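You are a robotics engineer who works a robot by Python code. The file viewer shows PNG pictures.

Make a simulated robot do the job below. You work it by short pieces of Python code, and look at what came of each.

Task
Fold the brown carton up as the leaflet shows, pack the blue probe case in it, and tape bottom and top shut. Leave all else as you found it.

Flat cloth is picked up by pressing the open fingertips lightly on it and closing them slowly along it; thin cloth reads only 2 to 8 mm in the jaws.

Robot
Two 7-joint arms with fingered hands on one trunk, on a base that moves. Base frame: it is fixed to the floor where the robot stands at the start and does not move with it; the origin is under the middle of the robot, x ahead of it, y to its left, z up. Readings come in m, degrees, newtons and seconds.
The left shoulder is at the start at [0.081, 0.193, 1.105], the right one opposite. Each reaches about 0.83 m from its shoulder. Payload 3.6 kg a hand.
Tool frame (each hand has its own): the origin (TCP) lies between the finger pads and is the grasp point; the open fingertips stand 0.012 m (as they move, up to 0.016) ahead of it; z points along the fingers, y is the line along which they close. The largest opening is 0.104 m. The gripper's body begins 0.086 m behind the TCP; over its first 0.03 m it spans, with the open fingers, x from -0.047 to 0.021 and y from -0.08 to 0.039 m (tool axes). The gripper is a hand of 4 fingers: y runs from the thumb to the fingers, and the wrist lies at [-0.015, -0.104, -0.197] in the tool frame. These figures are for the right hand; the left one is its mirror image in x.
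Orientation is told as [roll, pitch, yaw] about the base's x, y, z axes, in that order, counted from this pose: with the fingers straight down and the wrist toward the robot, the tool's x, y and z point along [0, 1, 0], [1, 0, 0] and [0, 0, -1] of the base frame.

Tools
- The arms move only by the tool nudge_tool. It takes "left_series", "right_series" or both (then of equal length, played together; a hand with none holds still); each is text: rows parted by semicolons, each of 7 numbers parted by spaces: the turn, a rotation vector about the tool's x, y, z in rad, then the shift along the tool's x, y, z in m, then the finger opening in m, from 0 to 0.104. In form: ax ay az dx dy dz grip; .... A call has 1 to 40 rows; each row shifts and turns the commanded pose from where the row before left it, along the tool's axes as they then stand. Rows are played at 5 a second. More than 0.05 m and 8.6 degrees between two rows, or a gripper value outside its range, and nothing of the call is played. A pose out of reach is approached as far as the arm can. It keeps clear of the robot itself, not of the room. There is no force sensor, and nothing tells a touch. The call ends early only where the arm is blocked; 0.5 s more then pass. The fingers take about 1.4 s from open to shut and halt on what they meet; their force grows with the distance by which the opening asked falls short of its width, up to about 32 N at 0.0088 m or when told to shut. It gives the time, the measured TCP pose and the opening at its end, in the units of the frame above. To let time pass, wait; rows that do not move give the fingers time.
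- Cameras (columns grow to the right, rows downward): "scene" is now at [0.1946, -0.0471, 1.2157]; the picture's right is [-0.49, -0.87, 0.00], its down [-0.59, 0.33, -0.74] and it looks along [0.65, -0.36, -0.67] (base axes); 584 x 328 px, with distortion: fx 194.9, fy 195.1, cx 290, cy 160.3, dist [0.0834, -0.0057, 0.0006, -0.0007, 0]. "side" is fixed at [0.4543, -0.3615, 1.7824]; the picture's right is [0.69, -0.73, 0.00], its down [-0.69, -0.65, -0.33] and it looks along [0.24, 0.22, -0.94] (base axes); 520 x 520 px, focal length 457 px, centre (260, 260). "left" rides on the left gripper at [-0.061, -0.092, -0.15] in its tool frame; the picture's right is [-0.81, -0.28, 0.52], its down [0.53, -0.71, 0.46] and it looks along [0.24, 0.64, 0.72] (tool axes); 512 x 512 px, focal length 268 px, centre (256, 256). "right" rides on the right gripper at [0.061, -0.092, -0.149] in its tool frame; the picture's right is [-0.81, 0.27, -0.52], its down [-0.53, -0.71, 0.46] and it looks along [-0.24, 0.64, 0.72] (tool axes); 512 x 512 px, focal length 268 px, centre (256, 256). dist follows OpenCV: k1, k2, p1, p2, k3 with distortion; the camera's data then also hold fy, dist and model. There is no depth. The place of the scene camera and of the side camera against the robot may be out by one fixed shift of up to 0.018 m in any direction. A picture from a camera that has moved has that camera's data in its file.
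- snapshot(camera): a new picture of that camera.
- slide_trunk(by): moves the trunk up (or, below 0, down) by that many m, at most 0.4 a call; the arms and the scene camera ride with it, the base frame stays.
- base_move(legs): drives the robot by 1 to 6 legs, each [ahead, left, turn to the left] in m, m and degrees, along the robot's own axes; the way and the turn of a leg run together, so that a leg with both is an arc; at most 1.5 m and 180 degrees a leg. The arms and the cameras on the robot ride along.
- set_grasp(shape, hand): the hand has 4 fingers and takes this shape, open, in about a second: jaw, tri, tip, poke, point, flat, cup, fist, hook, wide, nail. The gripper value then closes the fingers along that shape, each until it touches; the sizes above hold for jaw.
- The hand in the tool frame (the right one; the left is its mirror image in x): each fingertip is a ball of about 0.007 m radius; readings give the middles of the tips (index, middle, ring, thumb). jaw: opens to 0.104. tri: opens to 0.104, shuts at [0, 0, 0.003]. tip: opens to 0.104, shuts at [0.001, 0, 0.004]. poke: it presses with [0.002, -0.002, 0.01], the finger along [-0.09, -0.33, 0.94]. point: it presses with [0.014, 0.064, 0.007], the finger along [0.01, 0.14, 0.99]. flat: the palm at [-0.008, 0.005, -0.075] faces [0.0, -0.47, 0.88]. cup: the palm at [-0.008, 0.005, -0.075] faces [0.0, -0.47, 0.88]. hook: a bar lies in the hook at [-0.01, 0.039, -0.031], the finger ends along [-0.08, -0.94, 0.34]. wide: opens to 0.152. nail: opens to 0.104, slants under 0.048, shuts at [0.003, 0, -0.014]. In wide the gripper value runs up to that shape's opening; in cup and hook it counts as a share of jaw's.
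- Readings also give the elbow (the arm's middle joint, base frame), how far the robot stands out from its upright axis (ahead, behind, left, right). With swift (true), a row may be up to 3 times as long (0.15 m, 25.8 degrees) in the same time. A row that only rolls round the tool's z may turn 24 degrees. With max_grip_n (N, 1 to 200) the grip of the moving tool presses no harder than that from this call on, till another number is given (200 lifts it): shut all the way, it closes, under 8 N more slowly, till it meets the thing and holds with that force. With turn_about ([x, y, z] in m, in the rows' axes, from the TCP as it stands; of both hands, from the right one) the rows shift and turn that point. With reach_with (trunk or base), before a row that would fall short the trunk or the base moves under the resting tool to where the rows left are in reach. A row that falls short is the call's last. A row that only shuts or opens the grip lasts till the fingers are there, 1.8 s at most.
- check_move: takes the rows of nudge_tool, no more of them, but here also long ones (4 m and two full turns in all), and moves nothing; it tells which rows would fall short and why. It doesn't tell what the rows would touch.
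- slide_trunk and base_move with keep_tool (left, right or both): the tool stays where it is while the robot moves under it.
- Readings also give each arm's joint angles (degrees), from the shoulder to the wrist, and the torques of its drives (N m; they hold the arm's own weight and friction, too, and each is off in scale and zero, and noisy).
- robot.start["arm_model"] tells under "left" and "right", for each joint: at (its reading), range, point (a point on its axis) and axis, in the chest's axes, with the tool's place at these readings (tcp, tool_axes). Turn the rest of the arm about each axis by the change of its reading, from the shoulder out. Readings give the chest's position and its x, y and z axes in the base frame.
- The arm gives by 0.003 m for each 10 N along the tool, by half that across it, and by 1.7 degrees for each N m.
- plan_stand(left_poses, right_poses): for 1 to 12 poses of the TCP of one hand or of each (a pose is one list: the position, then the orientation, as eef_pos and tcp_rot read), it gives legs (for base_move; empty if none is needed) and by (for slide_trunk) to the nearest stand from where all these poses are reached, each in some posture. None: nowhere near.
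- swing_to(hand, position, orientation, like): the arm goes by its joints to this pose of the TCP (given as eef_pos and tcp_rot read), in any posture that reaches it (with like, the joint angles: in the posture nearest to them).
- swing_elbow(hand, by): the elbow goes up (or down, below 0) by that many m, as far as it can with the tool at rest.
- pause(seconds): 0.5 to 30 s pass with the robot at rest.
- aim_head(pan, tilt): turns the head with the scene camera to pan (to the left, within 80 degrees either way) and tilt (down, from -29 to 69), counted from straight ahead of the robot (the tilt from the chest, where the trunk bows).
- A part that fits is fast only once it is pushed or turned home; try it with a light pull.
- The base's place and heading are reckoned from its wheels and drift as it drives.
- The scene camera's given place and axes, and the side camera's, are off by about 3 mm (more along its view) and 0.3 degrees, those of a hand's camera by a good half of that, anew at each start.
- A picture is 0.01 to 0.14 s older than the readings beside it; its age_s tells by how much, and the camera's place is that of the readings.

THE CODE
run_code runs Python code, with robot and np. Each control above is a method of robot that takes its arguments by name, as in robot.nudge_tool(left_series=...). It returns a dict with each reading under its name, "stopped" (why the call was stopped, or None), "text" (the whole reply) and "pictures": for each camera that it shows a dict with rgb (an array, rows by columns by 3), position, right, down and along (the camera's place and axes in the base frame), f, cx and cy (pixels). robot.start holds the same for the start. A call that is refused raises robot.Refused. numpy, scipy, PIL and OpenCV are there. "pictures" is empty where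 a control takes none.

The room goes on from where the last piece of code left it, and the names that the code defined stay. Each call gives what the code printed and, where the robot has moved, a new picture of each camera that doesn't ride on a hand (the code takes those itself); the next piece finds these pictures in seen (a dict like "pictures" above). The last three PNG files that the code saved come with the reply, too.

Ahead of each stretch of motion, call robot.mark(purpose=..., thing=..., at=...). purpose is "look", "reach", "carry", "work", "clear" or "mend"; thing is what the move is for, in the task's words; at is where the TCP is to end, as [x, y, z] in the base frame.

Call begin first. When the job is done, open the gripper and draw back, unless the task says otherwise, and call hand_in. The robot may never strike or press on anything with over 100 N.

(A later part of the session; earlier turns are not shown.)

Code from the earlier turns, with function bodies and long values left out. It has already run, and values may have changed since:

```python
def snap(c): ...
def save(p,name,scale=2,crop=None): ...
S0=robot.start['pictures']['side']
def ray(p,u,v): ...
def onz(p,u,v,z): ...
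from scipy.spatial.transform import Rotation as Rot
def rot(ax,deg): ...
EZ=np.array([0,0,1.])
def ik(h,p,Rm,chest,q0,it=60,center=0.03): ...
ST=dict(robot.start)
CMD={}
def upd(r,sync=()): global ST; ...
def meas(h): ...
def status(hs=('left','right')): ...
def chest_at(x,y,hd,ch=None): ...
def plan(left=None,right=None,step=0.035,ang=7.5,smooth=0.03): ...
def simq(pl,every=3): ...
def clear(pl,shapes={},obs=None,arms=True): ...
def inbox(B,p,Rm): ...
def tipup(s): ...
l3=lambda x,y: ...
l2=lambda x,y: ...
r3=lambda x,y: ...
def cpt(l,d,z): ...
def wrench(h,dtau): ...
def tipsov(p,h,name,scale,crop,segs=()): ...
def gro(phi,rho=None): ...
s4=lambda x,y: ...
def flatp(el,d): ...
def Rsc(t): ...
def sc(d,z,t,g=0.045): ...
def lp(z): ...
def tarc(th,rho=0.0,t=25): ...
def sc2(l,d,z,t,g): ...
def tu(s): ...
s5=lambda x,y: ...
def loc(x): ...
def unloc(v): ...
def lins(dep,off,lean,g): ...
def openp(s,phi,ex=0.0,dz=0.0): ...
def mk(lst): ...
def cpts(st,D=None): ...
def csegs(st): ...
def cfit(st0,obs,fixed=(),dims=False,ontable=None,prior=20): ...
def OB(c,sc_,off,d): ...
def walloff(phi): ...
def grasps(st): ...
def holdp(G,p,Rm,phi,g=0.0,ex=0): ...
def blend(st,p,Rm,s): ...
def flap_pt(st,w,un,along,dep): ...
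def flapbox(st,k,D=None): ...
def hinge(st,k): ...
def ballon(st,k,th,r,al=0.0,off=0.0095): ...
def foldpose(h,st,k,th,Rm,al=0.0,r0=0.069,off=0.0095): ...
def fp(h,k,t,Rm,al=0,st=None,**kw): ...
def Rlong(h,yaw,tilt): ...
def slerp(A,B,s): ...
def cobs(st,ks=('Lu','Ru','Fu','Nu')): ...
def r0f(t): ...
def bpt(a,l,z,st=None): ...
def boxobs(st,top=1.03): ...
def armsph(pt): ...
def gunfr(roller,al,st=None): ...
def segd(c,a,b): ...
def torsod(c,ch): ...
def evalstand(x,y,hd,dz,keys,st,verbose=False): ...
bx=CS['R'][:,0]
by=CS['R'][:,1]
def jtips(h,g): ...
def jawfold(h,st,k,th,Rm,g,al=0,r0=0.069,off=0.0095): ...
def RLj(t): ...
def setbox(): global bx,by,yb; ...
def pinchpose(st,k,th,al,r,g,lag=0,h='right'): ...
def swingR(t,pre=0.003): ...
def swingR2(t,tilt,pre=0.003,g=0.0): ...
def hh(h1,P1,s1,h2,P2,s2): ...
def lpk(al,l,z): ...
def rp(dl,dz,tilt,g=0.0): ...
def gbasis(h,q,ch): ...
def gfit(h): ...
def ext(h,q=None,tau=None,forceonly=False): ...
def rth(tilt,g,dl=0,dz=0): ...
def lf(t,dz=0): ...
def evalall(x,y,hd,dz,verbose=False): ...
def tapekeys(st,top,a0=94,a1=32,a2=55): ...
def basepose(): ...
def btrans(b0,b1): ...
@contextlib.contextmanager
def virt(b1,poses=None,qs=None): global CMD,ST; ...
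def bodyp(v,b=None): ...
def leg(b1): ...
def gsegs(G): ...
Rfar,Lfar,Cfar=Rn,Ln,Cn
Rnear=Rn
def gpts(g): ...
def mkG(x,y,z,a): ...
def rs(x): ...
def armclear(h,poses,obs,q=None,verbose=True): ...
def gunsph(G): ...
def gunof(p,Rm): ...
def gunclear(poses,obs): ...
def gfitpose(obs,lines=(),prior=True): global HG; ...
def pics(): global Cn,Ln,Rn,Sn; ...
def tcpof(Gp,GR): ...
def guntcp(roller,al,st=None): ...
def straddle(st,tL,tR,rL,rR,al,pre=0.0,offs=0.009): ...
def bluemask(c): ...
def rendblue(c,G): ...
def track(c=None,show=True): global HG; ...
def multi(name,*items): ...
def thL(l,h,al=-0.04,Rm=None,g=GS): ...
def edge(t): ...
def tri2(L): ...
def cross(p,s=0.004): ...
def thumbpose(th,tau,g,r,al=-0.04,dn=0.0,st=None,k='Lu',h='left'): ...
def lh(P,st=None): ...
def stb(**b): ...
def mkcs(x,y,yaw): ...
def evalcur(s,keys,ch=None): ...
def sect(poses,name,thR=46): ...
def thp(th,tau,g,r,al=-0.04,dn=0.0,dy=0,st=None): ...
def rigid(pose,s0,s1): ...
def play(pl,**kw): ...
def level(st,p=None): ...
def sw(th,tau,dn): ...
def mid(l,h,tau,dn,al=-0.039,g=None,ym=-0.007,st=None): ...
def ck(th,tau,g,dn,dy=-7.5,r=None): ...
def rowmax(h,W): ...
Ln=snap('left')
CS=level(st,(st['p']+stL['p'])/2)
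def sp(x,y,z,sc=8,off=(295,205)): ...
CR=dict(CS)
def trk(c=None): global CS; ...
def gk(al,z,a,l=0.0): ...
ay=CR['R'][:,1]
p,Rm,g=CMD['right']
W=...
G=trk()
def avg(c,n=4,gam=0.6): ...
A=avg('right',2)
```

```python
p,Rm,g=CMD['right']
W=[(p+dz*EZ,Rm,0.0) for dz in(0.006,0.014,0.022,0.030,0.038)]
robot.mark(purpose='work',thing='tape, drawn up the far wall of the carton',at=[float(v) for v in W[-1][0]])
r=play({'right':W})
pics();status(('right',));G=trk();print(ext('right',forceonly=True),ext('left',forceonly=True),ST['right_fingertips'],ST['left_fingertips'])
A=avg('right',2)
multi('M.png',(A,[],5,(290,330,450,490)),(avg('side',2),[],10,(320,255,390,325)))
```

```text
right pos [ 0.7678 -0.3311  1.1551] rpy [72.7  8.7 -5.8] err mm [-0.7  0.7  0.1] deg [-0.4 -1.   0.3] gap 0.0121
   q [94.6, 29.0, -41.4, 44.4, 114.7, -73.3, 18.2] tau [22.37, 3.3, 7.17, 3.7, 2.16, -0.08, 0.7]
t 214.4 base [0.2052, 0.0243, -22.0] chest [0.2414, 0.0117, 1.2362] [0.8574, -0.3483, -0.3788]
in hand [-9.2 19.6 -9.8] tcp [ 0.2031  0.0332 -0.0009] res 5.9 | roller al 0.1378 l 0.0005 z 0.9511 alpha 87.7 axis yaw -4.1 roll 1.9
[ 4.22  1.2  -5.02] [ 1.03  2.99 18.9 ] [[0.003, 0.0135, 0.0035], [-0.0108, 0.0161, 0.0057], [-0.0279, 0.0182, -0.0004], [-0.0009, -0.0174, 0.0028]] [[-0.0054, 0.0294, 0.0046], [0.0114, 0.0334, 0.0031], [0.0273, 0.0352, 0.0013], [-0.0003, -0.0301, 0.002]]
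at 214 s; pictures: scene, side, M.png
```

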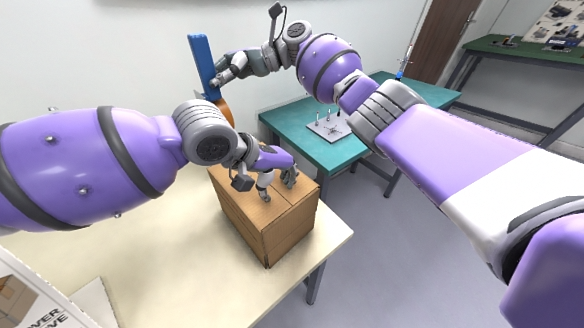

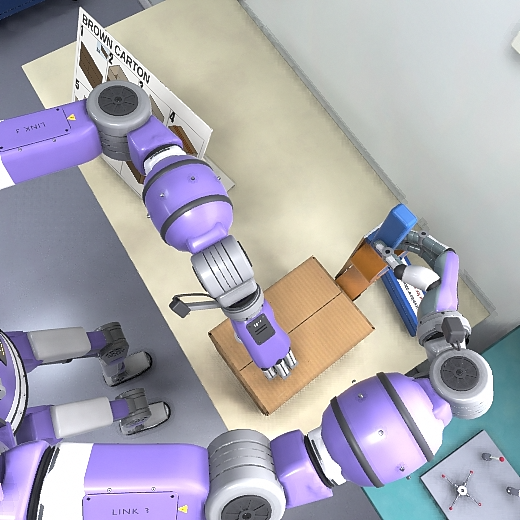

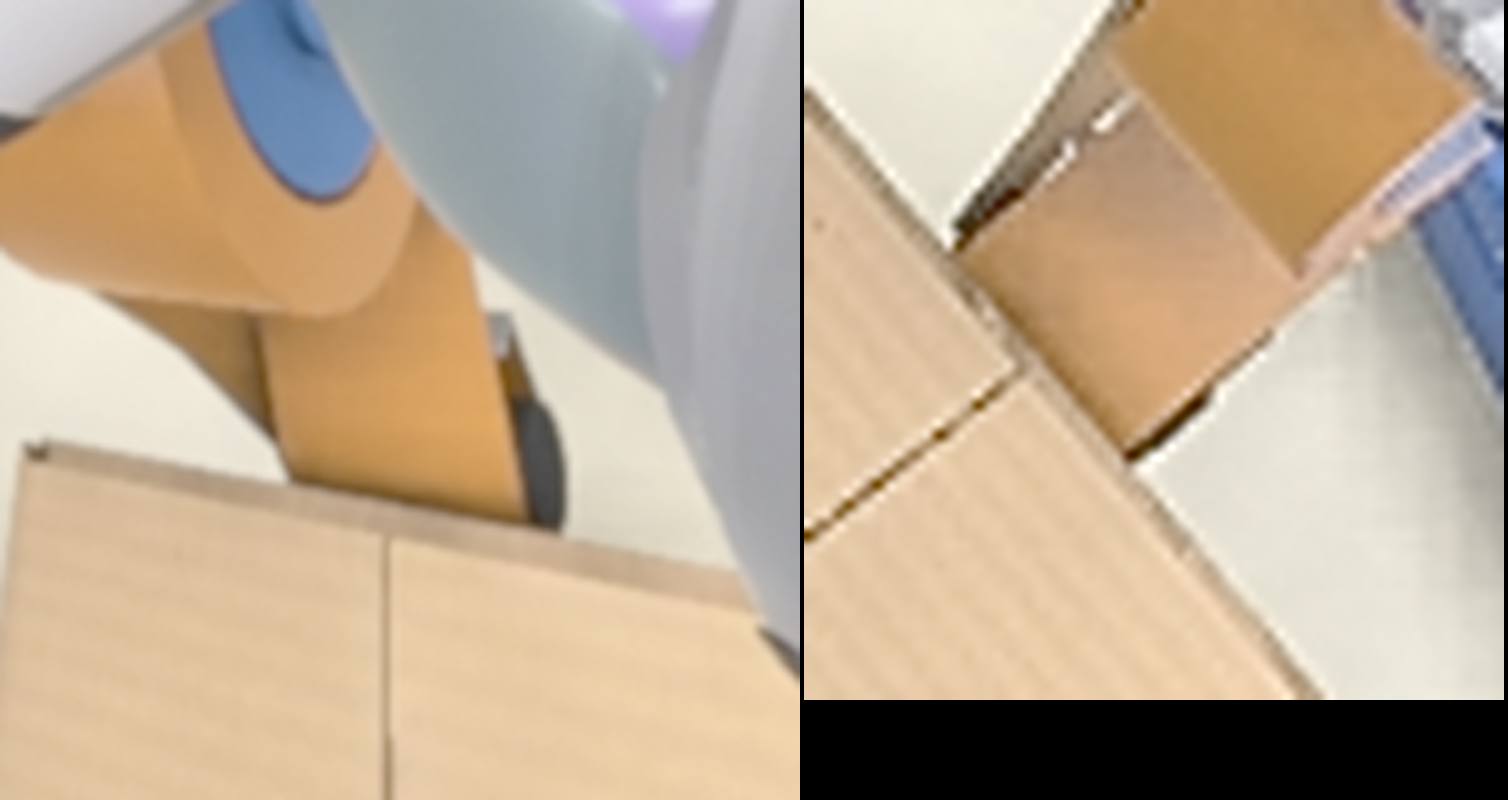

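```python
def mkHG(rv,tcp):
    R_=Rot.from_rotvec(np.radians(rv)).as_matrix();return dict(R=R_,p=-R_@np.array(tcp))
HG=mkHG([-2.8,19,8.5],[0.2045,0.0325,-0.001])
W=[gk(0.131,0.958,93,-0.003),gk(0.135,0.988,93,-0.003)]
pl=plan(right=W,step=0.012,ang=4.5,smooth=0.004);print(len(pl['right']));clear(pl)
robot.mark(purpose='work',thing='tape, drawn up over the far top edge of the carton',at=[float(v) for v in W[-1][0]])
r=play(pl)
pics();status(('right',));G=trk();print(ext('right',forceonly=True),ext('left',forceonly=True),ST['right_fingertips'])
A=avg('right',2)
multi('M.png',(A,[],4,(290,352,470,512)),(avg('side',2),[],9,(320,255,390,325)),(Ln,[],4,(20,360,140,512)))
```

```text
6
right pos [ 0.7816 -0.3288  1.1925] rpy [70.6 -4.6 -5.1] err mm [-2.2  1.   1. ] deg [-0.3  0.3  0.1] gap 0.0121
   q [96.8, 27.5, -39.5, 43.3, 117.3, -69.9, 7.3] tau [24.28, 2.22, 7.4, 3.67, 2.22, 0.66, 0.26]
t 216.2 base [0.2052, 0.0243, -22.0] chest [0.2414, 0.0111, 1.2364] [0.8566, -0.3479, -0.3809]
in hand [-1.1 24.5 14.8] tcp [ 0.2006  0.0307 -0.0031] res 30.4 | roller al 0.1112 l 0.0150 z 1.0012 alpha 100.0 axis yaw 0.5 roll 5.1
[ 2.06  1.7  -5.02] [ 1.6   2.48 17.76] [[0.0035, 0.0167, 0.0042], [-0.0109, 0.0132, 0.0041], [-0.0272, 0.011, -0.0007], [0.0076, -0.013, 0.0026]]
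at 216 s; pictures: scene, side, M.png
```

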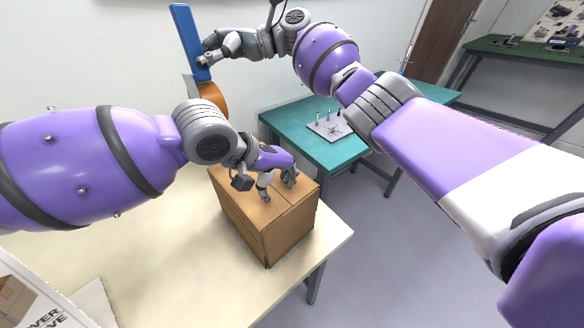

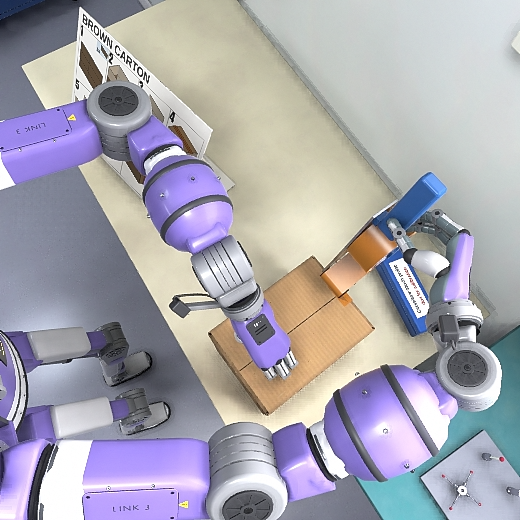

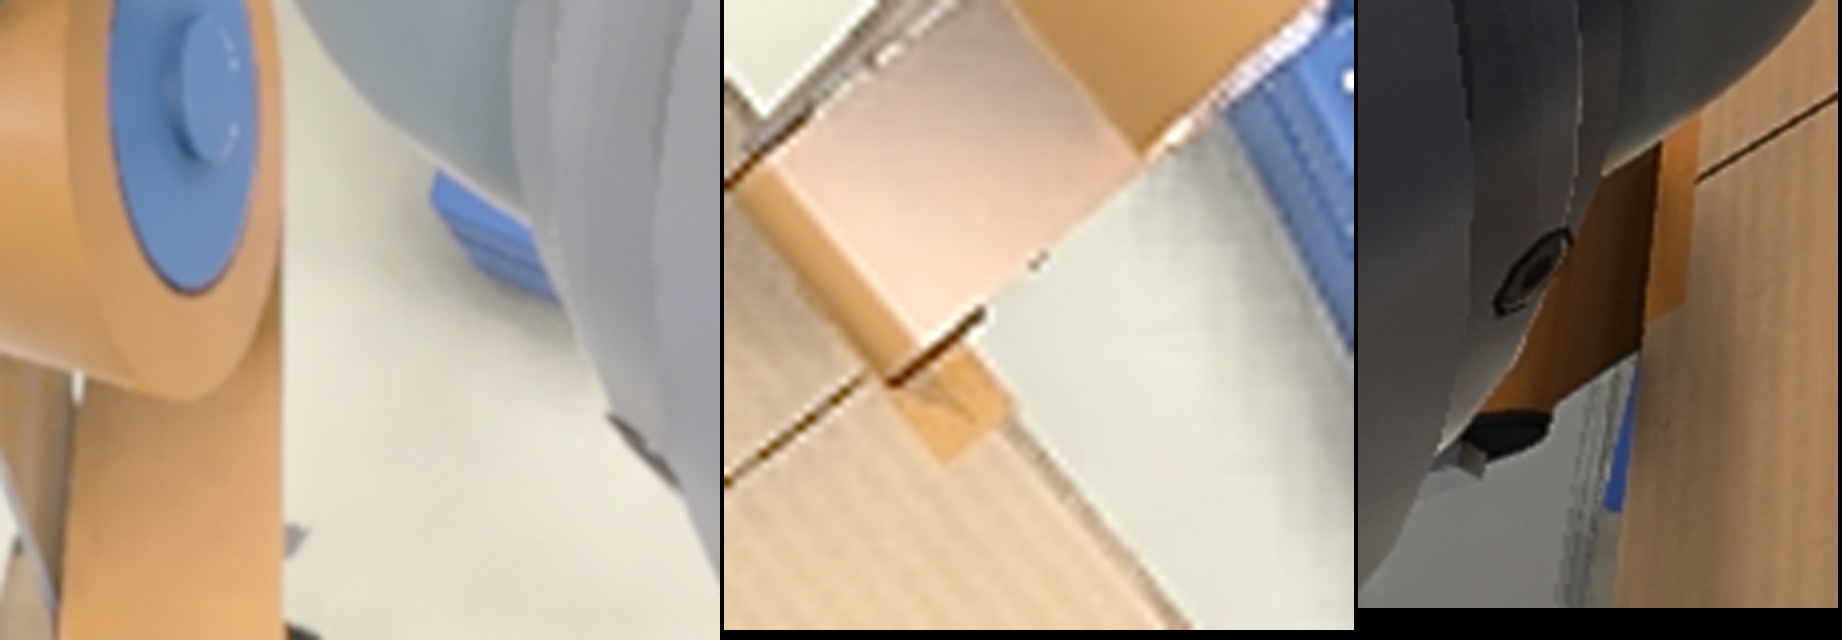

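```python
G=trk();G=trk()
multi('M.png',(avg('side',3,0.8),[],9,(305,240,385,320)),(avg('left',3,0.6),[],6,(20,370,130,500)))
multi('M2.png',(Sn,gsegs(G)+csegs(CR),4,(295,160,460,335)),(Rn,gsegs(G),1.4,None),(avg('scene',2,0.7),[],6,(165,0,265,120)))
```

```text
in hand [-0.7 24.4 14.9] tcp [ 0.2005  0.0304 -0.0033] res 27.0 | roller al 0.1107 l 0.0143 z 1.0014 alpha 100.2 axis yaw 0.9 roll 4.9
in hand [-0.8 24.3 15.1] tcp [ 0.2005  0.0302 -0.0036] res 26.6 | roller al 0.1106 l 0.0142 z 1.0014 alpha 100.3 axis yaw 0.8 roll 4.8
at 216 s; pictures: M.png, M2.png
```

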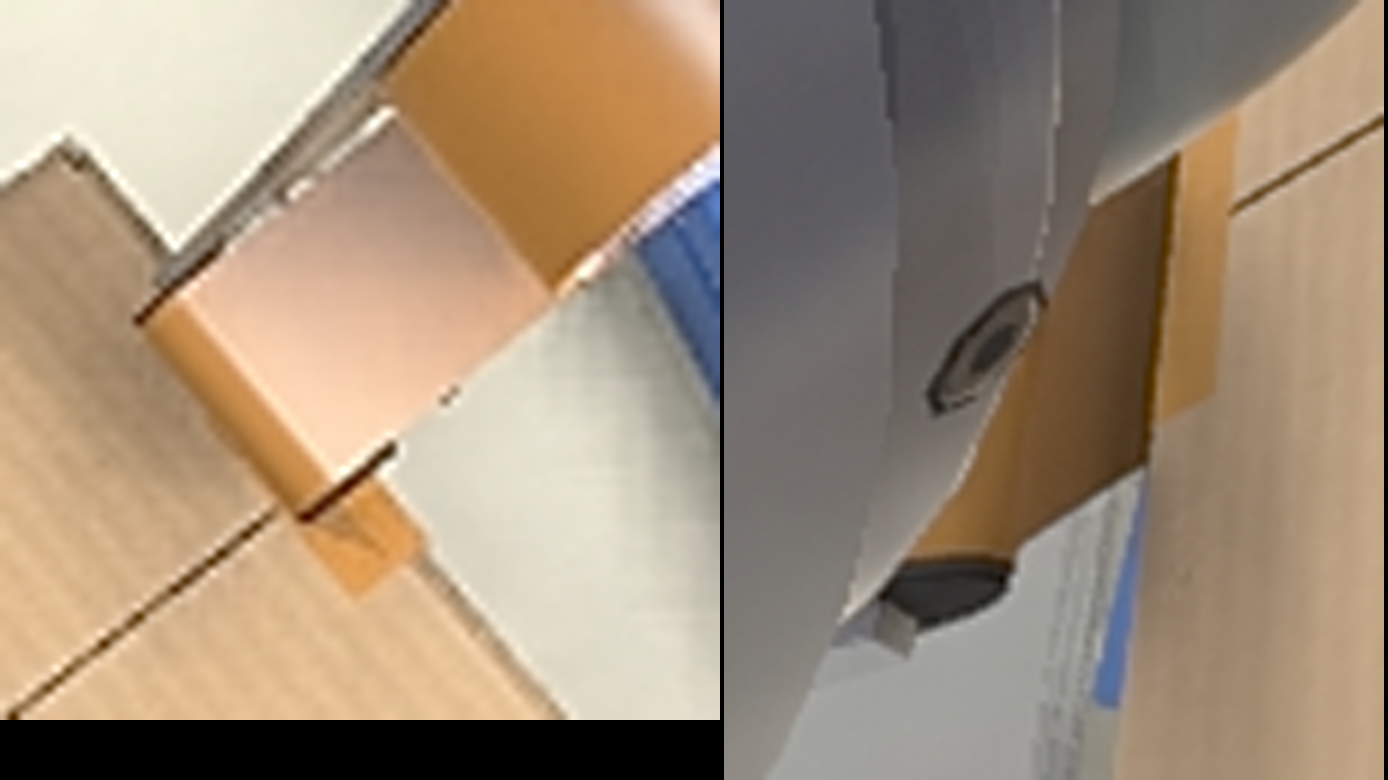

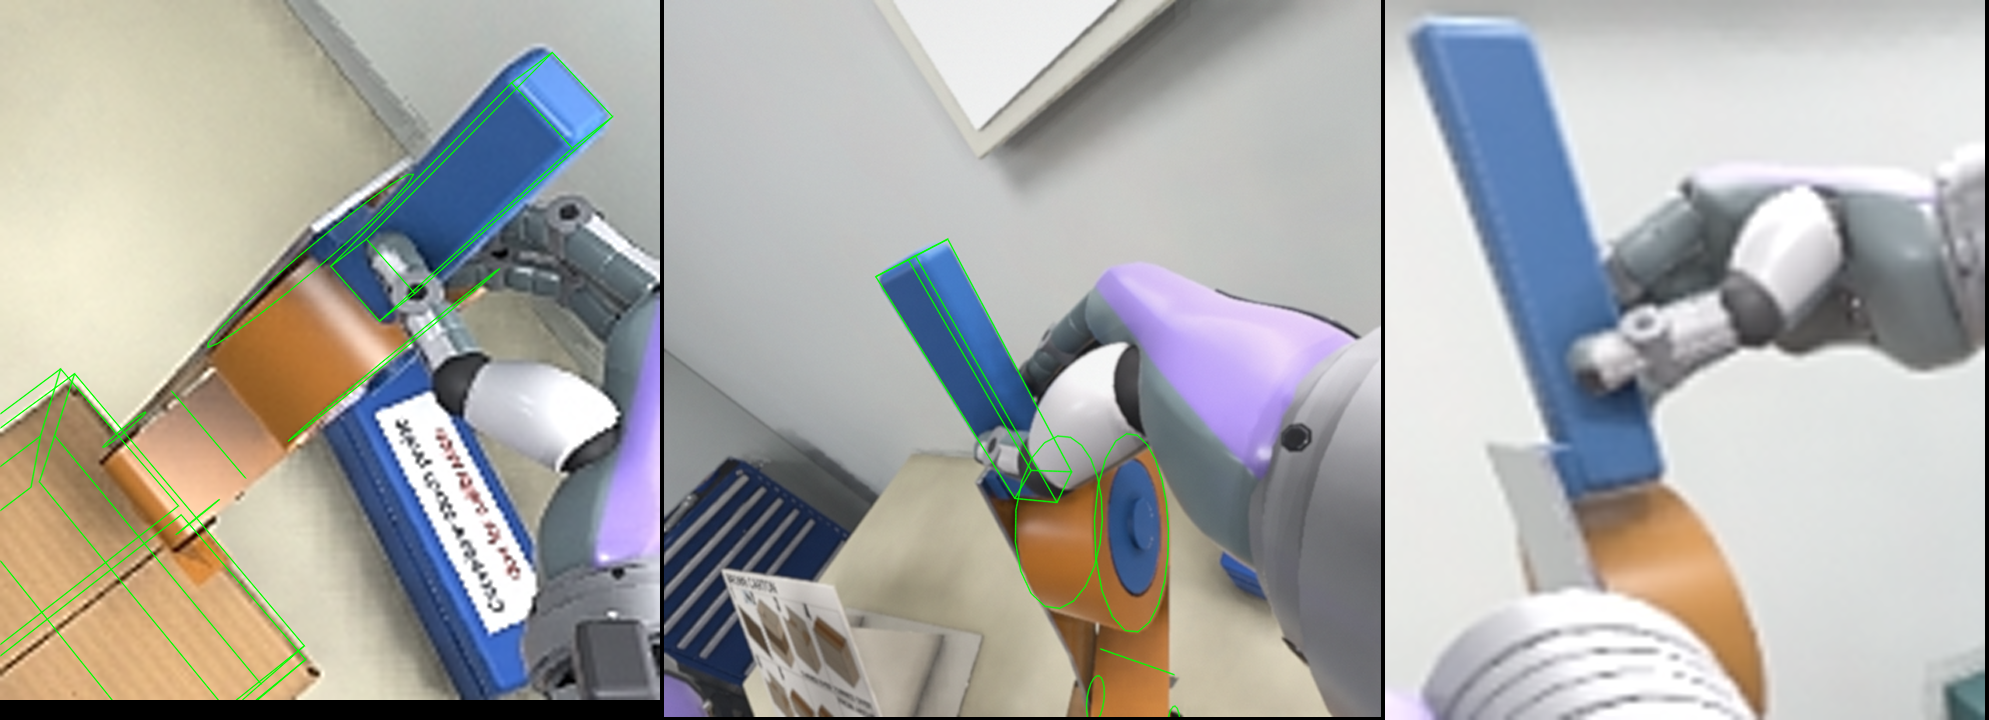

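```python
def tipsgun():
    return ((np.array(ST['right_fingertips'])-HG['p'])@HG['R']).round(4)
print(tipsgun())
HGnow=HG
def rocked(H,dz):
    # gun rocked about its own roller axis through the grip
    piv=np.array([-0.005,0,0.002]);Q=Rot.from_rotvec(np.radians(dz)*H['R'][:,2]).as_matrix();return dict(p=piv+Q@(H['p']-piv),R=Q@H['R'])
print(np.degrees(Rot.from_matrix(rocked(HG,-20)['R']).as_rotvec()))
B=basepose()
def ev2(B1,dz,keys):
    ch=chest_at(*B1);ch=(ch[0],ch[1]+[0,0,dz]);q=np.array(ST['right_joint angles'],float);o=[]
    for al,z,a,rk in keys:
        H=rocked(HGnow,rk);Gp,GR=gunfr(bpt(al,0,z,CR),a,CR);Rm=GR@H['R'].T;p=Gp-Rm@H['p']
        q,e,m,pt=ik('right',p,Rm,ch,q,40);o.append('%d/%d/el%d'%(e*1000,m,q[3]))
    ql,e,m,pt=ik('left',CMD['left'][0],CMD['left'][1],ch,np.array(ST['left_joint angles'],float),40)
    print(np.round(B1,3),o,'left',round(e,4),round(m),ql.round())
keys=[(0.134,0.955,108,-20),(0.134,0.912,108,-20),(0.134,0.912,124,-22),(0.134,0.96,124,-22),(0.11,0.982,110,-5),(0.0,0.982,95,0)]
for f,l_,t in[(0,0,0),(0.06,0,0),(0.09,0,0),(0.09,-0.03,0),(0.06,0,8),(0.06,-0.05,5),(0.11,-0.03,0)]:
    ev2(B+np.r_[(f*bx+l_*by)[:2],t],0,keys)
print(onz(Sn,150,362,0.03),onz(Sn,170,410,0.03),onz(Sn,45,345,0.45),onz(Sn,80,420,0.45))
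```

```text
[[ 0.2061  0.0456  0.0028]
 [ 0.1926  0.0459 -0.0034]
 [ 0.1797  0.0477 -0.0145]
 [ 0.2029  0.0158  0.001 ]]
[-4.9781 23.7103 -4.6367]
[  0.205   0.024 -22.   ] ['55/0/el2', '57/0/el2', '139/0/el2', '137/0/el2', '15/9/el11', '0/43/el93'] left 0.0 33 [ 96.  10. -82.  96.  70. -60.   7.]
[  0.264   0.015 -22.   ] ['0/24/el26', '0/22/el24', '82/22/el24', '79/22/el24', '0/35/el53', '0/37/el106'] left 0.0 32 [ 96.   9. -85. 106.  63. -62.  21.]
[  0.294   0.01  -22.   ] ['0/32/el48', '0/33/el48', '48/15/el17', '45/14/el16', '0/36/el65', '0/31/el112'] left 0.0 30 [ 96.   7. -86. 110.  59. -63.  27.]
[  0.289  -0.02  -22.   ] ['0/35/el55', '0/36/el54', '35/11/el13', '32/10/el12', '0/39/el71', '0/26/el117'] left 0.0 28 [ 95.  13. -86. 116.  59. -64.  28.]
[  0.264   0.015 -14.   ] ['0/31/el46', '0/32/el45', '52/0/el2', '51/0/el2', '267/0/el2', '970/0/el2'] left 0.0 23 [ 96.  -0. -86.  99.  66. -61.  15.]
[  0.256  -0.035 -17.   ] ['0/36/el52', '0/37/el52', '42/13/el15', '39/12/el14', '0/40/el69', '0/26/el117'] left 0.0 32 [ 95.  12. -85. 112.  64. -62.  18.]
[  0.309  -0.023 -22.   ] ['0/37/el64', '0/37/el63', '14/9/el11', '11/9/el11', '0/41/el77', '0/23/el120'] left 0.0 25 [ 96.  11. -87. 119.  56. -65.  32.]
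[0.3224 0.0764 0.03  ] [ 0.2557 -0.1033  0.03  ] [0.1817 0.2284 0.45  ] [ 0.1188 -0.0039  0.45  ]
at 216 s; pictures: none, as the robot has not moved
```

```python
def Lp(x,y):return (20+(x-724)/6,370+y/6)
def Sp(x,y):return (305+x/9,240+y/9)
f=lambda P:np.r_[((P-CS['p'])@CS['R'])[:2],P[2]].round(4)
print('L piece near-left',f(onz(Ln,*Lp(1215,395),0.970)),'far-left',f(onz(Ln,*Lp(1160,425),0.970)),'seam at piece',f(onz(Ln,*Lp(1232,213),0.970)),'box edge',f(onz(Ln,*Lp(1130,660),0.970)))
print('S piece near-right',f(onz(Sn,*Sp(358,600),0.970)),'far-right',f(onz(Sn,*Sp(425,545),0.966)),'streak end',f(onz(Sn,*Sp(385,550),0.970)),'seam',f(onz(Sn,*Sp(270,513),0.970)),'flap end',f(onz(Sn,*Sp(480,640),0.970)),'wall',f(onz(Sn,*Sp(490,625),0.966)))
o,d1=ray(Ln,*Lp(1020,545));o,d2=ray(Ln,*Lp(1145,465));nrm=np.cross(d1,d2)
for al in(0.10,0.11,0.118,0.122):
    for z in(0.99,0.97,0.96,0.95,0.94):
        P=bpt(al,0,z);l_=-((P-o)@nrm)/(by@nrm);print('al',al,'z',z,'l %.4f'%l_,end=' | ')
    print()
print('roller end L',[f(onz(Ln,*Lp(950,580),z)) for z in(1.0,0.995)])
```

```text
L piece near-left [0.1003 0.0197 0.97  ] far-left [0.1116 0.0197 0.97  ] seam at piece [ 0.1001 -0.0031  0.97  ] box edge [0.1128 0.0452 0.97  ]
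S piece near-right [ 0.103  -0.0259  0.97  ] far-right [ 0.1223 -0.0254  0.966 ] streak end [ 0.114  -0.0215  0.97  ] seam [ 0.1007 -0.0016  0.97  ] flap end [ 0.1168 -0.047   0.97  ] wall [ 0.1217 -0.0458  0.966 ]
al 0.1 z 0.99 l 0.0331 | al 0.1 z 0.97 l 0.0229 | al 0.1 z 0.96 l 0.0178 | al 0.1 z 0.95 l 0.0126 | al 0.1 z 0.94 l 0.0075 | 
al 0.11 z 0.99 l 0.0337 | al 0.11 z 0.97 l 0.0234 | al 0.11 z 0.96 l 0.0183 | al 0.11 z 0.95 l 0.0132 | al 0.11 z 0.94 l 0.0081 | 
al 0.118 z 0.99 l 0.0341 | al 0.118 z 0.97 l 0.0239 | al 0.118 z 0.96 l 0.0188 | al 0.118 z 0.95 l 0.0137 | al 0.118 z 0.94 l 0.0086 | 
al 0.122 z 0.99 l 0.0344 | al 0.122 z 0.97 l 0.0242 | al 0.122 z 0.96 l 0.0191 | al 0.122 z 0.95 l 0.0140 | al 0.122 z 0.94 l 0.0089 | 
roller end L [array([0.1015, 0.0372, 1.    ]), array([0.1106, 0.0352, 0.995 ])]
at 216 s; pictures: none, as the robot has not moved
```

```python
B=basepose();segs=[]
for z,rad in((0.78,0.12),(0.78,0.19)):
    A=[np.array([B[0]+rad*np.cos(a),B[1]+rad*np.sin(a),z]) for a in np.linspace(0,2*np.pi,41)];segs+=list(zip(A,A[1:]))
segs.append((np.array([0.675,0.7225,0.78]),np.array([0.376,-0.4425,0.78])))
multi('M.png',(Sn,segs,3,(0,240,280,520)),(S0,[],1.6,None))
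print(robot.start.get('text','')[:900] if isinstance(robot.start,dict) else '')
for f,l_,t in[(0.08,-0.035,0),(0.085,-0.04,2)]:
    ev2(B+np.r_[(f*bx+l_*by)[:2],t],0,[(0.134,0.955,112,-10),(0.134,0.912,112,-10),(0.134,0.912,119,-13),(0.134,0.96,119,-13),(0.11,0.982,110,-5),(0.0,0.982,95,0)])
```

```text
t: 0.0
left_eef_pos: [0.5325, -0.0085, 0.9604]
left_tcp_rot: [0.0, 0.0, 0.0]
left_finger_gap: 0.1038
left_shape: jaw
left_fingertips: [[-0.0059, 0.0578, 0.0032], [0.0102, 0.0592, 0.0037], [0.029, 0.0604, -0.0004], [0.0009, -0.0587, 0.0022]]
left_joint angles: [97.0, 11.7, -50.8, 108.8, 31.5, -115.2, 60.0]
left_joint torques: [14.39, -1.18, 4.3, 3.32, -0.32, 0.23, 0.05]
left_elbow: [0.3713, 0.2325, 0.9895]
right_eef_pos: [0.3791, -0.4092, 0.9419]
right_tcp_rot: [0.0, 0.0, 0.1]
right_finger_gap: 0.1035
right_shape: jaw
right_fingertips: [[0.0071, 0.0582, 0.003], [-0.0108, 0.0583, 0.0049], [-0.0285, 0.0581, -0.0005], [0.0001, -0.0591, 0.0016]]
right_joint angles: [36.1, 146.5, -42.8, 130.8, 29.4, 4.0, 98.4]
right_joint torques: [5.39, 12.86, 3.74, -2.97, 0.09, -0.06, 0.11]
right_elbow: [0.0886, -0.3821, 1.3519]
trunk travel left (down, up): [-0.337, 0.199]
robot x, y, heading: [-0.0027, -0.
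[  0.278  -0.023 -22.   ] ['0/38/el50', '0/38/el49', '1/9/el11', '0/15/el17', '0/39/el68', '0/28/el115'] left 0.0 28 [ 95.  14. -86. 116.  60. -63.  26.]
[  0.283  -0.029 -20.   ] ['0/39/el57', '0/40/el56', '0/31/el33', '0/30/el35', '0/41/el73', '0/25/el118'] left 0.0 28 [ 95.  12. -86. 116.  60. -63.  25.]
at 216 s; pictures: M.png
```

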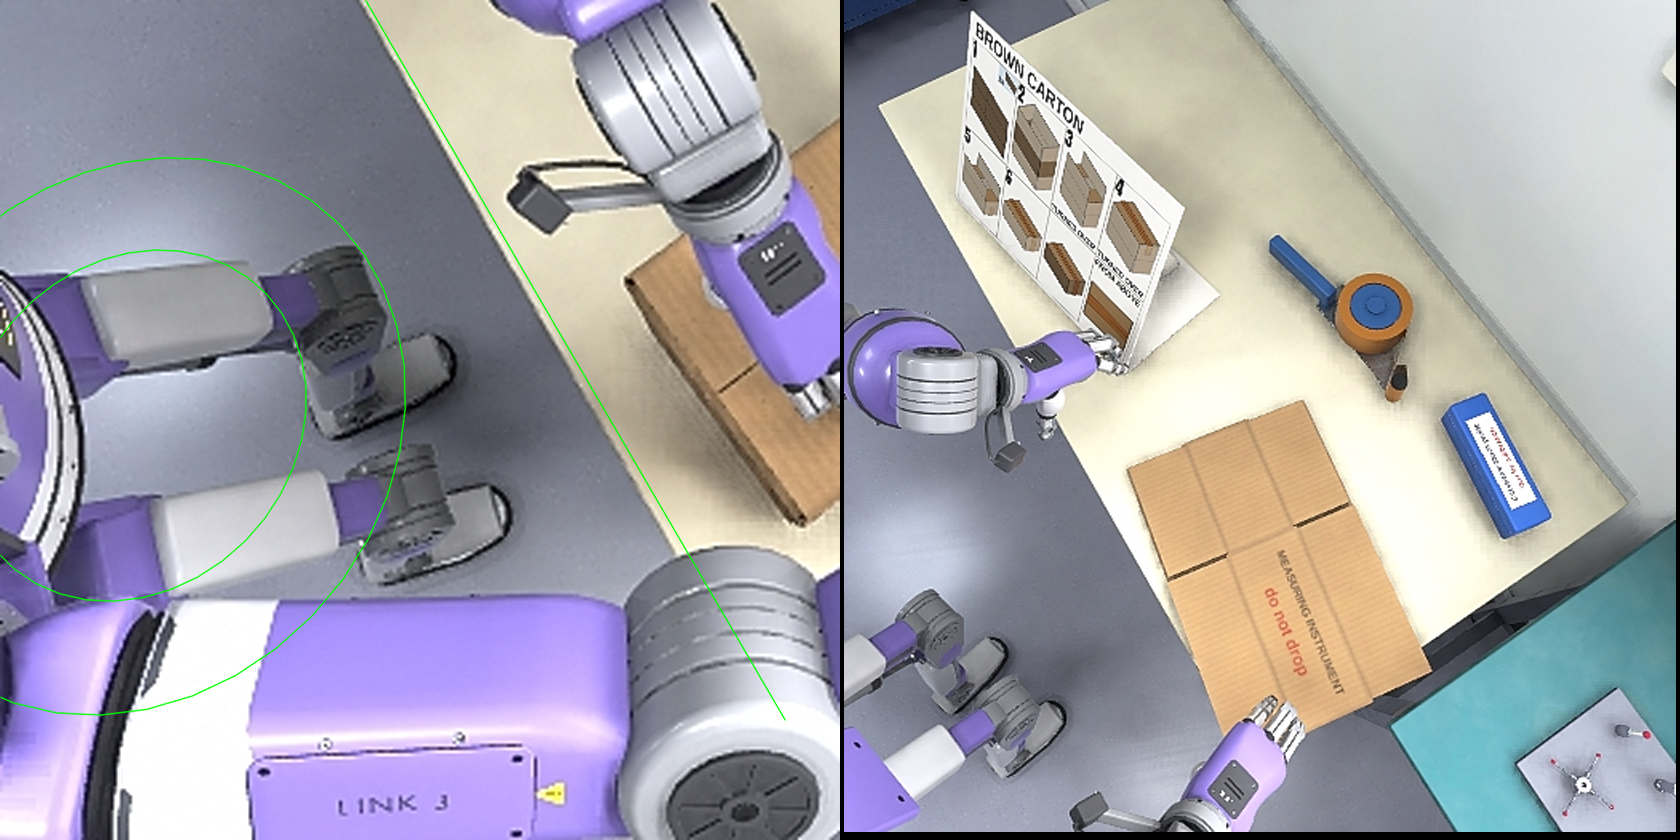

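```python
B1=B+np.r_[(0.095*bx-0.04*by)[:2],2.0]
ev2(B1,0,[(0.134,0.955,112,-10),(0.134,0.912,112,-10),(0.134,0.912,122,-13),(0.134,0.96,122,-13),(0.11,0.982,110,-5),(0.0,0.982,95,0)])
CMD0={h:list(CMD[h]) for h in CMD}
robot.mark(purpose='work',thing='tape, held while the robot steps nearer',at=[float(v) for v in CMD['right'][0]])
r=robot.base_move(legs=[leg(B1)],keep_tool='both');upd(r);print(r['text'][:200],[l for l in r['text'].split('\n') if 'keep' in l or 'kept' in l or 'short' in l])
status(('left','right'));print(ext('left',forceonly=True),ST['left_fingertips'])
def cmdtips():
    import re,ast
    t=robot.check_move(left_series='0 0 0 0 0 0 %.4f'%CMD['left'][2],right_series='0 0 0 0 0 0 %.4f'%CMD['right'][2])['text'];o={}
    for h in('left','right'):
        T=np.array(ast.literal_eval(re.search(h+r' fingertips[^\[]*(\[\[.*\]\])',t).group(1)));p,Rm,g=CMD[h]
        o[h]=(T-(np.array(ST[h+'_fingertips'])@Rm.T+p)).mean(0)
    return o
print(cmdtips())
pics();G=trk()
multi('M.png',(Sn,gsegs(G)+csegs(CR),3.5,(200,170,460,430)),(Ln,csegs(CR),1.5,(0,130,512,512)))
```

```text
[  0.292  -0.031 -20.   ] ['0/40/el61', '0/40/el60', '0/27/el29', '0/28/el32', '0/41/el76', '0/23/el120'] left 0.0 27 [ 95.  12. -87. 117.  59. -64.  27.]
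t: 219.1
left_eef_pos: [0.5329, -0.2929, 0.9799]
left_tcp_rot: [-0.1, -0.1, -99.6]
left_finger_gap: 0.049
left_shape: jaw
left_fingertips: [[-0.0054, 0.0294, 0.0046], [0.0114, 0.0334, 0.0031], [0.0273 []
left pos [ 0.5329 -0.2929  0.9799] rpy [ -0.1  -0.1 -99.6] err mm [-4.1 -2.1  8.1] deg [-0.1  0.1 -0.3] gap 0.049
   q [100.4, 11.5, -89.7, 117.2, 61.0, -60.4, 30.2] tau [8.33, -0.99, -1.57, 1.63, 0.51, -1.08, -0.08]
right pos [ 0.7825 -0.3294  1.1917] rpy [71.  -5.1 -5.2] err mm [-1.3  0.4  0.2] deg [ 0.1 -0.2  0.1] gap 0.0122
   q [78.4, 48.0, -36.4, 88.4, 117.6, -54.1, 26.6] tau [18.69, 5.3, 11.21, 2.43, 1.57, 1.51, 0.14]
t 219.1 base [0.2964, -0.0262, -20.3] chest [0.3277, -0.0414, 1.2378] [0.8687, -0.32, -0.3781]
[ 1.36  1.5  19.21] [[-0.0054, 0.0294, 0.0046], [0.0114, 0.0334, 0.0031], [0.0273, 0.0352, 0.0013], [0.0006, -0.0308, 0.0026]]
{'left': array([-0.0029, -0.0032,  0.0086]), 'right': array([-0.0017, -0.0006,  0.0003])}
in hand [ 3.5 18.9  2.2] tcp [ 0.2084  0.034  -0.0008] res 21.5 | roller al 0.1518 l -0.0084 z 0.9821 alpha 87.6 axis yaw 7.2 roll -0.3
at 219 s; pictures: scene, side, M.png
```

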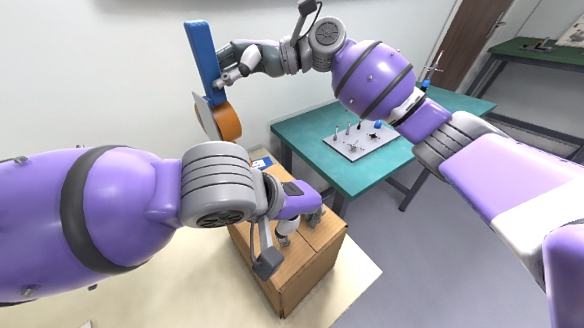

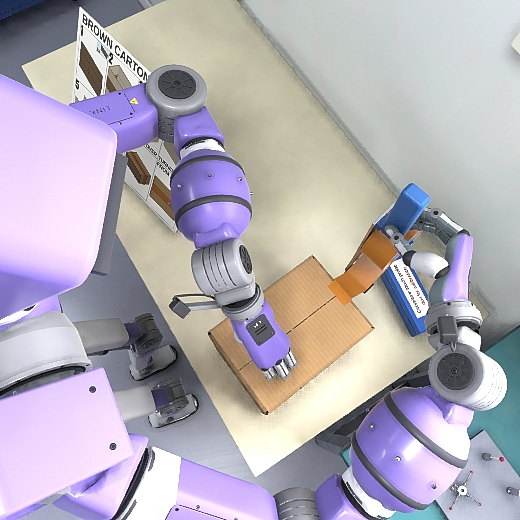

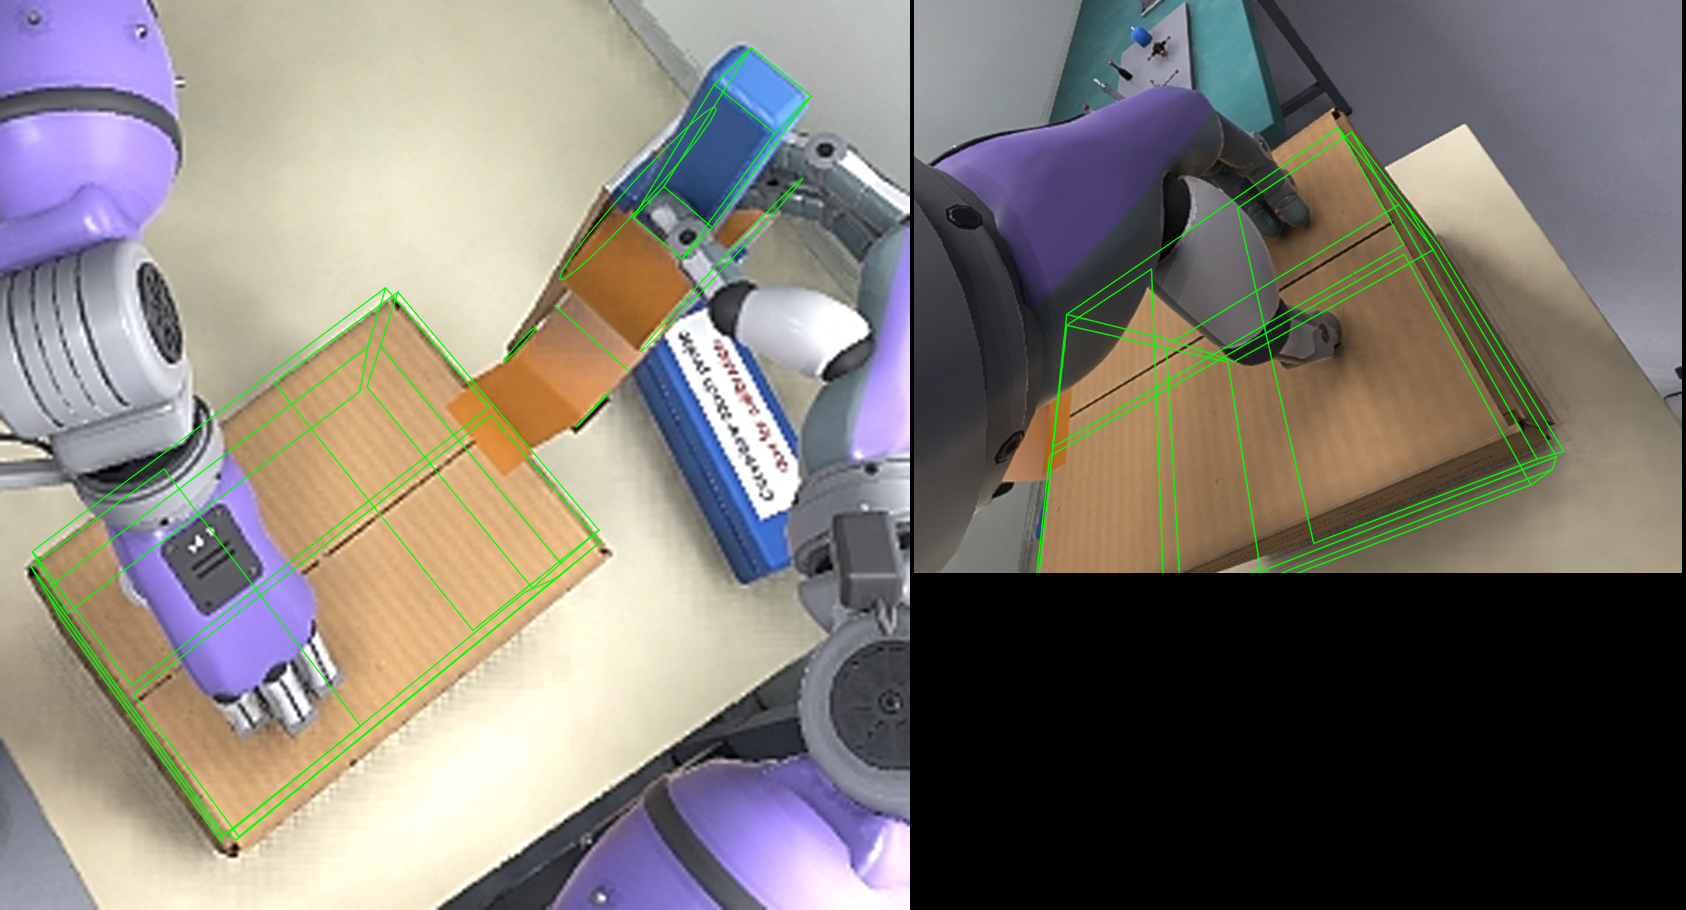

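```python
G=trk();print(tipsgun(),ST['right_fingertips'])
multi('M.png',(avg('side',2,0.8),gsegs(G),6,(320,175,460,320)),(avg('scene',2,0.7),[],5,(170,10,290,180)))
print('S piece',f(onz(Sn,200+448/3.5,170+402/3.5,0.970)),f(onz(Sn,200+505/3.5,170+472/3.5,0.970)),'corners',f(onz(Sn,200+397/3.5,170+297/3.5,0.967)),f(onz(Sn,200+611/3.5,170+552/3.5,0.967)),'seam near',f(onz(Sn,200+137/3.5,170+700/3.5,0.97)))
```

```text
in hand [ 1.9 19.5  1.9] tcp [0.2083 0.0347 0.0001] res 10.6 | roller al 0.1531 l -0.0063 z 0.9819 alpha 87.1 axis yaw 5.8 roll 0.3
[[ 0.2174  0.0485  0.0072]
 [ 0.1982  0.0488  0.0002]
 [ 0.1849  0.0495 -0.0096]
 [ 0.204   0.0194  0.0021]] [[0.0106, 0.0139, 0.0041], [-0.0099, 0.0137, 0.0039], [-0.0257, 0.0141, -0.0008], [-0.003, -0.0155, 0.0027]]
Traceback (most recent call last):
  File "code193", line 3, in <module>
    print('S piece',f(onz(Sn,200+448/3.5,170+402/3.5,0.970)),f(onz(Sn,200+505/3.5,170+472/3.5,0.970)),'corners',f(onz(Sn,200+397/3.5,170+297/3.5,0.967)),f(onz(Sn,200+611/3.5,170+552/3.5,0.967)),'seam near',f(onz(Sn,200+137/3.5,170+700/3.5,0.97)))
                    ~^^^^^^^^^^^^^^^^^^^^^^^^^^^^^^^^^^^^^^^
TypeError: 'float' object is not callable
at 219 s; pictures: M.png
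```

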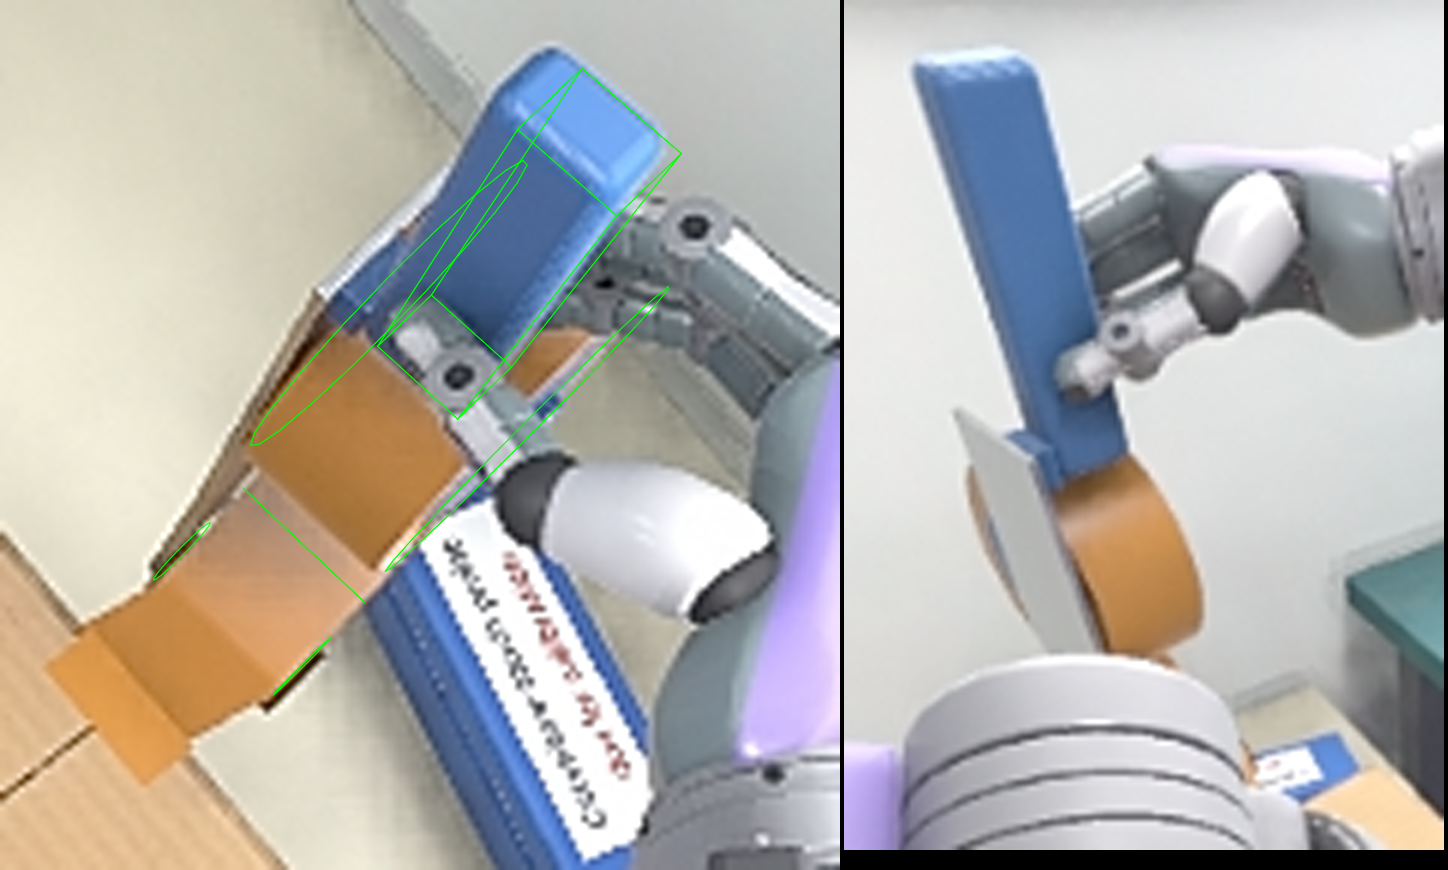

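```python
def bf(P,s=None):
    s=s or CR;return np.r_[((P-s['p'])@s['R'])[:2],P[2]].round(4)
S6=lambda x,y,z:onz(Sn,320+x/6,175+y/6,z)
a,b=S6(152,578,0.984),S6(266,708,0.984);print('roller front S',bf(a),bf(b),bf((a+b)/2),np.linalg.norm(a-b))
print('model',[bf(G['p']+z*G['R'][:,2]-0.0122*CR['R'][:,0]) for z in(0.0255,-0.0255)])
print('piece',bf(S6(46,665,0.970)),bf(S6(148,785,0.970)),'edge',bf(S6(84,625,0.966)),bf(S6(192,745,0.966)),'seam',bf(S6(95,727,0.97)))
print('corners',bf(onz(Sn,200+397/3.5,170+297/3.5,0.967)),bf(onz(Sn,200+611/3.5,170+552/3.5,0.967)),'seam near',bf(onz(Sn,200+137/3.5,170+700/3.5,0.97)))
```

```text
roller front S [0.1394 0.0151 0.984 ] [ 0.1395 -0.0364  0.984 ] [ 0.1395 -0.0107  0.984 ] 0.05142872442300917
model [array([0.1384, 0.0191, 0.9821]), array([ 0.1435, -0.0316,  0.9817])]
piece [0.1004 0.0157 0.97  ] [ 0.1003 -0.0316  0.97  ] edge [0.1191 0.0188 0.966 ] [ 0.1203 -0.0301  0.966 ] seam [ 0.0995 -0.0082  0.97  ]
corners [0.1193 0.0785 0.967 ] [ 0.1171 -0.094   0.967 ] seam near [-0.118  -0.0058  0.97  ]
at 219 s; pictures: none, as the robot has not moved
```

```python
CR['p']=CR['p']-0.005*ay;CR['R']=rot(EZ,-9.7);ay=CR['R'][:,1];ax_=CR['R'][:,0]
for _ in range(3):G=trk()
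def untwist(H,deg):
    piv=-H['R']@np.array([0.208,0.032,0])*0+H['p']+H['R']@np.array([0.208,0.032,0]);Q=Rot.from_rotvec(np.radians(deg)*H['R'][:,0]).as_matrix();return dict(p=piv+Q@(H['p']-piv),R=Q@H['R'])
def gshow():
    G=gunof(*meas('right'));Rl=CR['R'].T@G['R'];print(bf(G['p']),'alpha %.1f yaw %.1f roll %.1f'%(np.degrees(np.arctan2(Rl[2,0],-Rl[0,0])),np.degrees(np.arctan2(-Rl[0,2],Rl[1,2])),np.degrees(np.arcsin(Rl[2,2]))));return np.degrees(np.arctan2(-Rl[0,2],Rl[1,2]))
y_=gshow();HG=untwist(HG,-(y_-1));gshow()
CMD['right']=[CMD['right'][0]+np.array([-0.0005,-0.0003,0]),CMD['right'][1],0.0]
RB=np.array([0.001,-0.0005,0.0])
W=[gk(0.146,0.968,104),gk(0.131,0.958,112)]
pl=plan(right=W,step=0.014,ang=4.5,smooth=0.004);print(len(pl['right']));clear(pl);simq(pl,10)
robot.mark(purpose='work',thing='tape, pressed on the far wall of the carton',at=[float(v) for v in W[-1][0]])
r=play(pl)
pics();status(('right',));G=trk();G=trk();print(ext('right',forceonly=True),ST['right_fingertips'])
multi('M.png',(avg('side',2,0.8),gsegs(G),5,(310,175,480,330)),(Rn,gsegs(G)+csegs(CR),2.2,(150,200,512,512)))
```

```text
in hand [ 0.8 19.9  1.6] tcp [0.2081 0.0351 0.0009] res 12.0 | roller al 0.1542 l 0.0011 z 0.9819 alpha 86.7 axis yaw 5.1 roll 0.8
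in hand [ 1.3 19.6  1.8] tcp [0.2082 0.0349 0.0005] res 10.8 | roller al 0.1536 l 0.0002 z 0.9818 alpha 86.9 axis yaw 5.5 roll 0.5
in hand [ 2.2 19.6  1.8] tcp [0.2083 0.035  0.0004] res 11.3 | roller al 0.1530 l -0.0004 z 0.9819 alpha 87.1 axis yaw 6.4 roll 0.5
[ 0.153  -0.0004  0.9819] alpha 87.1 yaw 6.4 roll 0.5
[0.1528 0.0026 0.9819] alpha 87.1 yaw 1.0 roll 0.8
7
right 0 [ 0.794 -0.332  1.185] e 0.000 m 51 [ 79.  44. -35.  84. 113. -59.  30.] el [ 0.4  -0.49  1.12] wr [ 0.67 -0.51  1.23]
right 6 [ 0.847 -0.341  1.138] e 0.000 m 39 [ 88.  30. -34.  58. 102. -76.  37.] el [ 0.48 -0.45  1.14] wr [ 0.75 -0.52  1.22]
right pos [ 0.8451 -0.34    1.1398] rpy [72.1 19.8 -5.6] err mm [-1.9  1.   1.8] deg [ 0.3 -0.1  0.2] gap 0.0131
   q [91.7, 34.5, -47.0, 59.4, 113.0, -70.4, 36.1] tau [21.82, 2.49, 8.59, 2.86, 1.49, 0.76, 0.13]
t 220.9 base [0.2965, -0.0262, -20.3] chest [0.3281, -0.0419, 1.2378] [0.8686, -0.3198, -0.3785]
in hand [ 0.1 19.2 13.6] tcp [0.2079 0.0323 0.0001] res 12.9 | roller al 0.0997 l -0.0022 z 0.9835 alpha 123.2 axis yaw 1.7 roll 0.4
in hand [ 0.1 19.2 13.6] tcp [ 0.2079  0.0322 -0.0001] res 11.1 | roller al 0.0997 l -0.0023 z 0.9835 alpha 123.2 axis yaw 1.7 roll 0.3
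[ 0.55  1.05 -2.66] [[0.0043, 0.0161, 0.0038], [-0.0111, 0.0138, 0.0046], [-0.0265, 0.0097, -0.0015], [0.0015, -0.0163, 0.0031]]
at 221 s; pictures: scene, side, M.png
```

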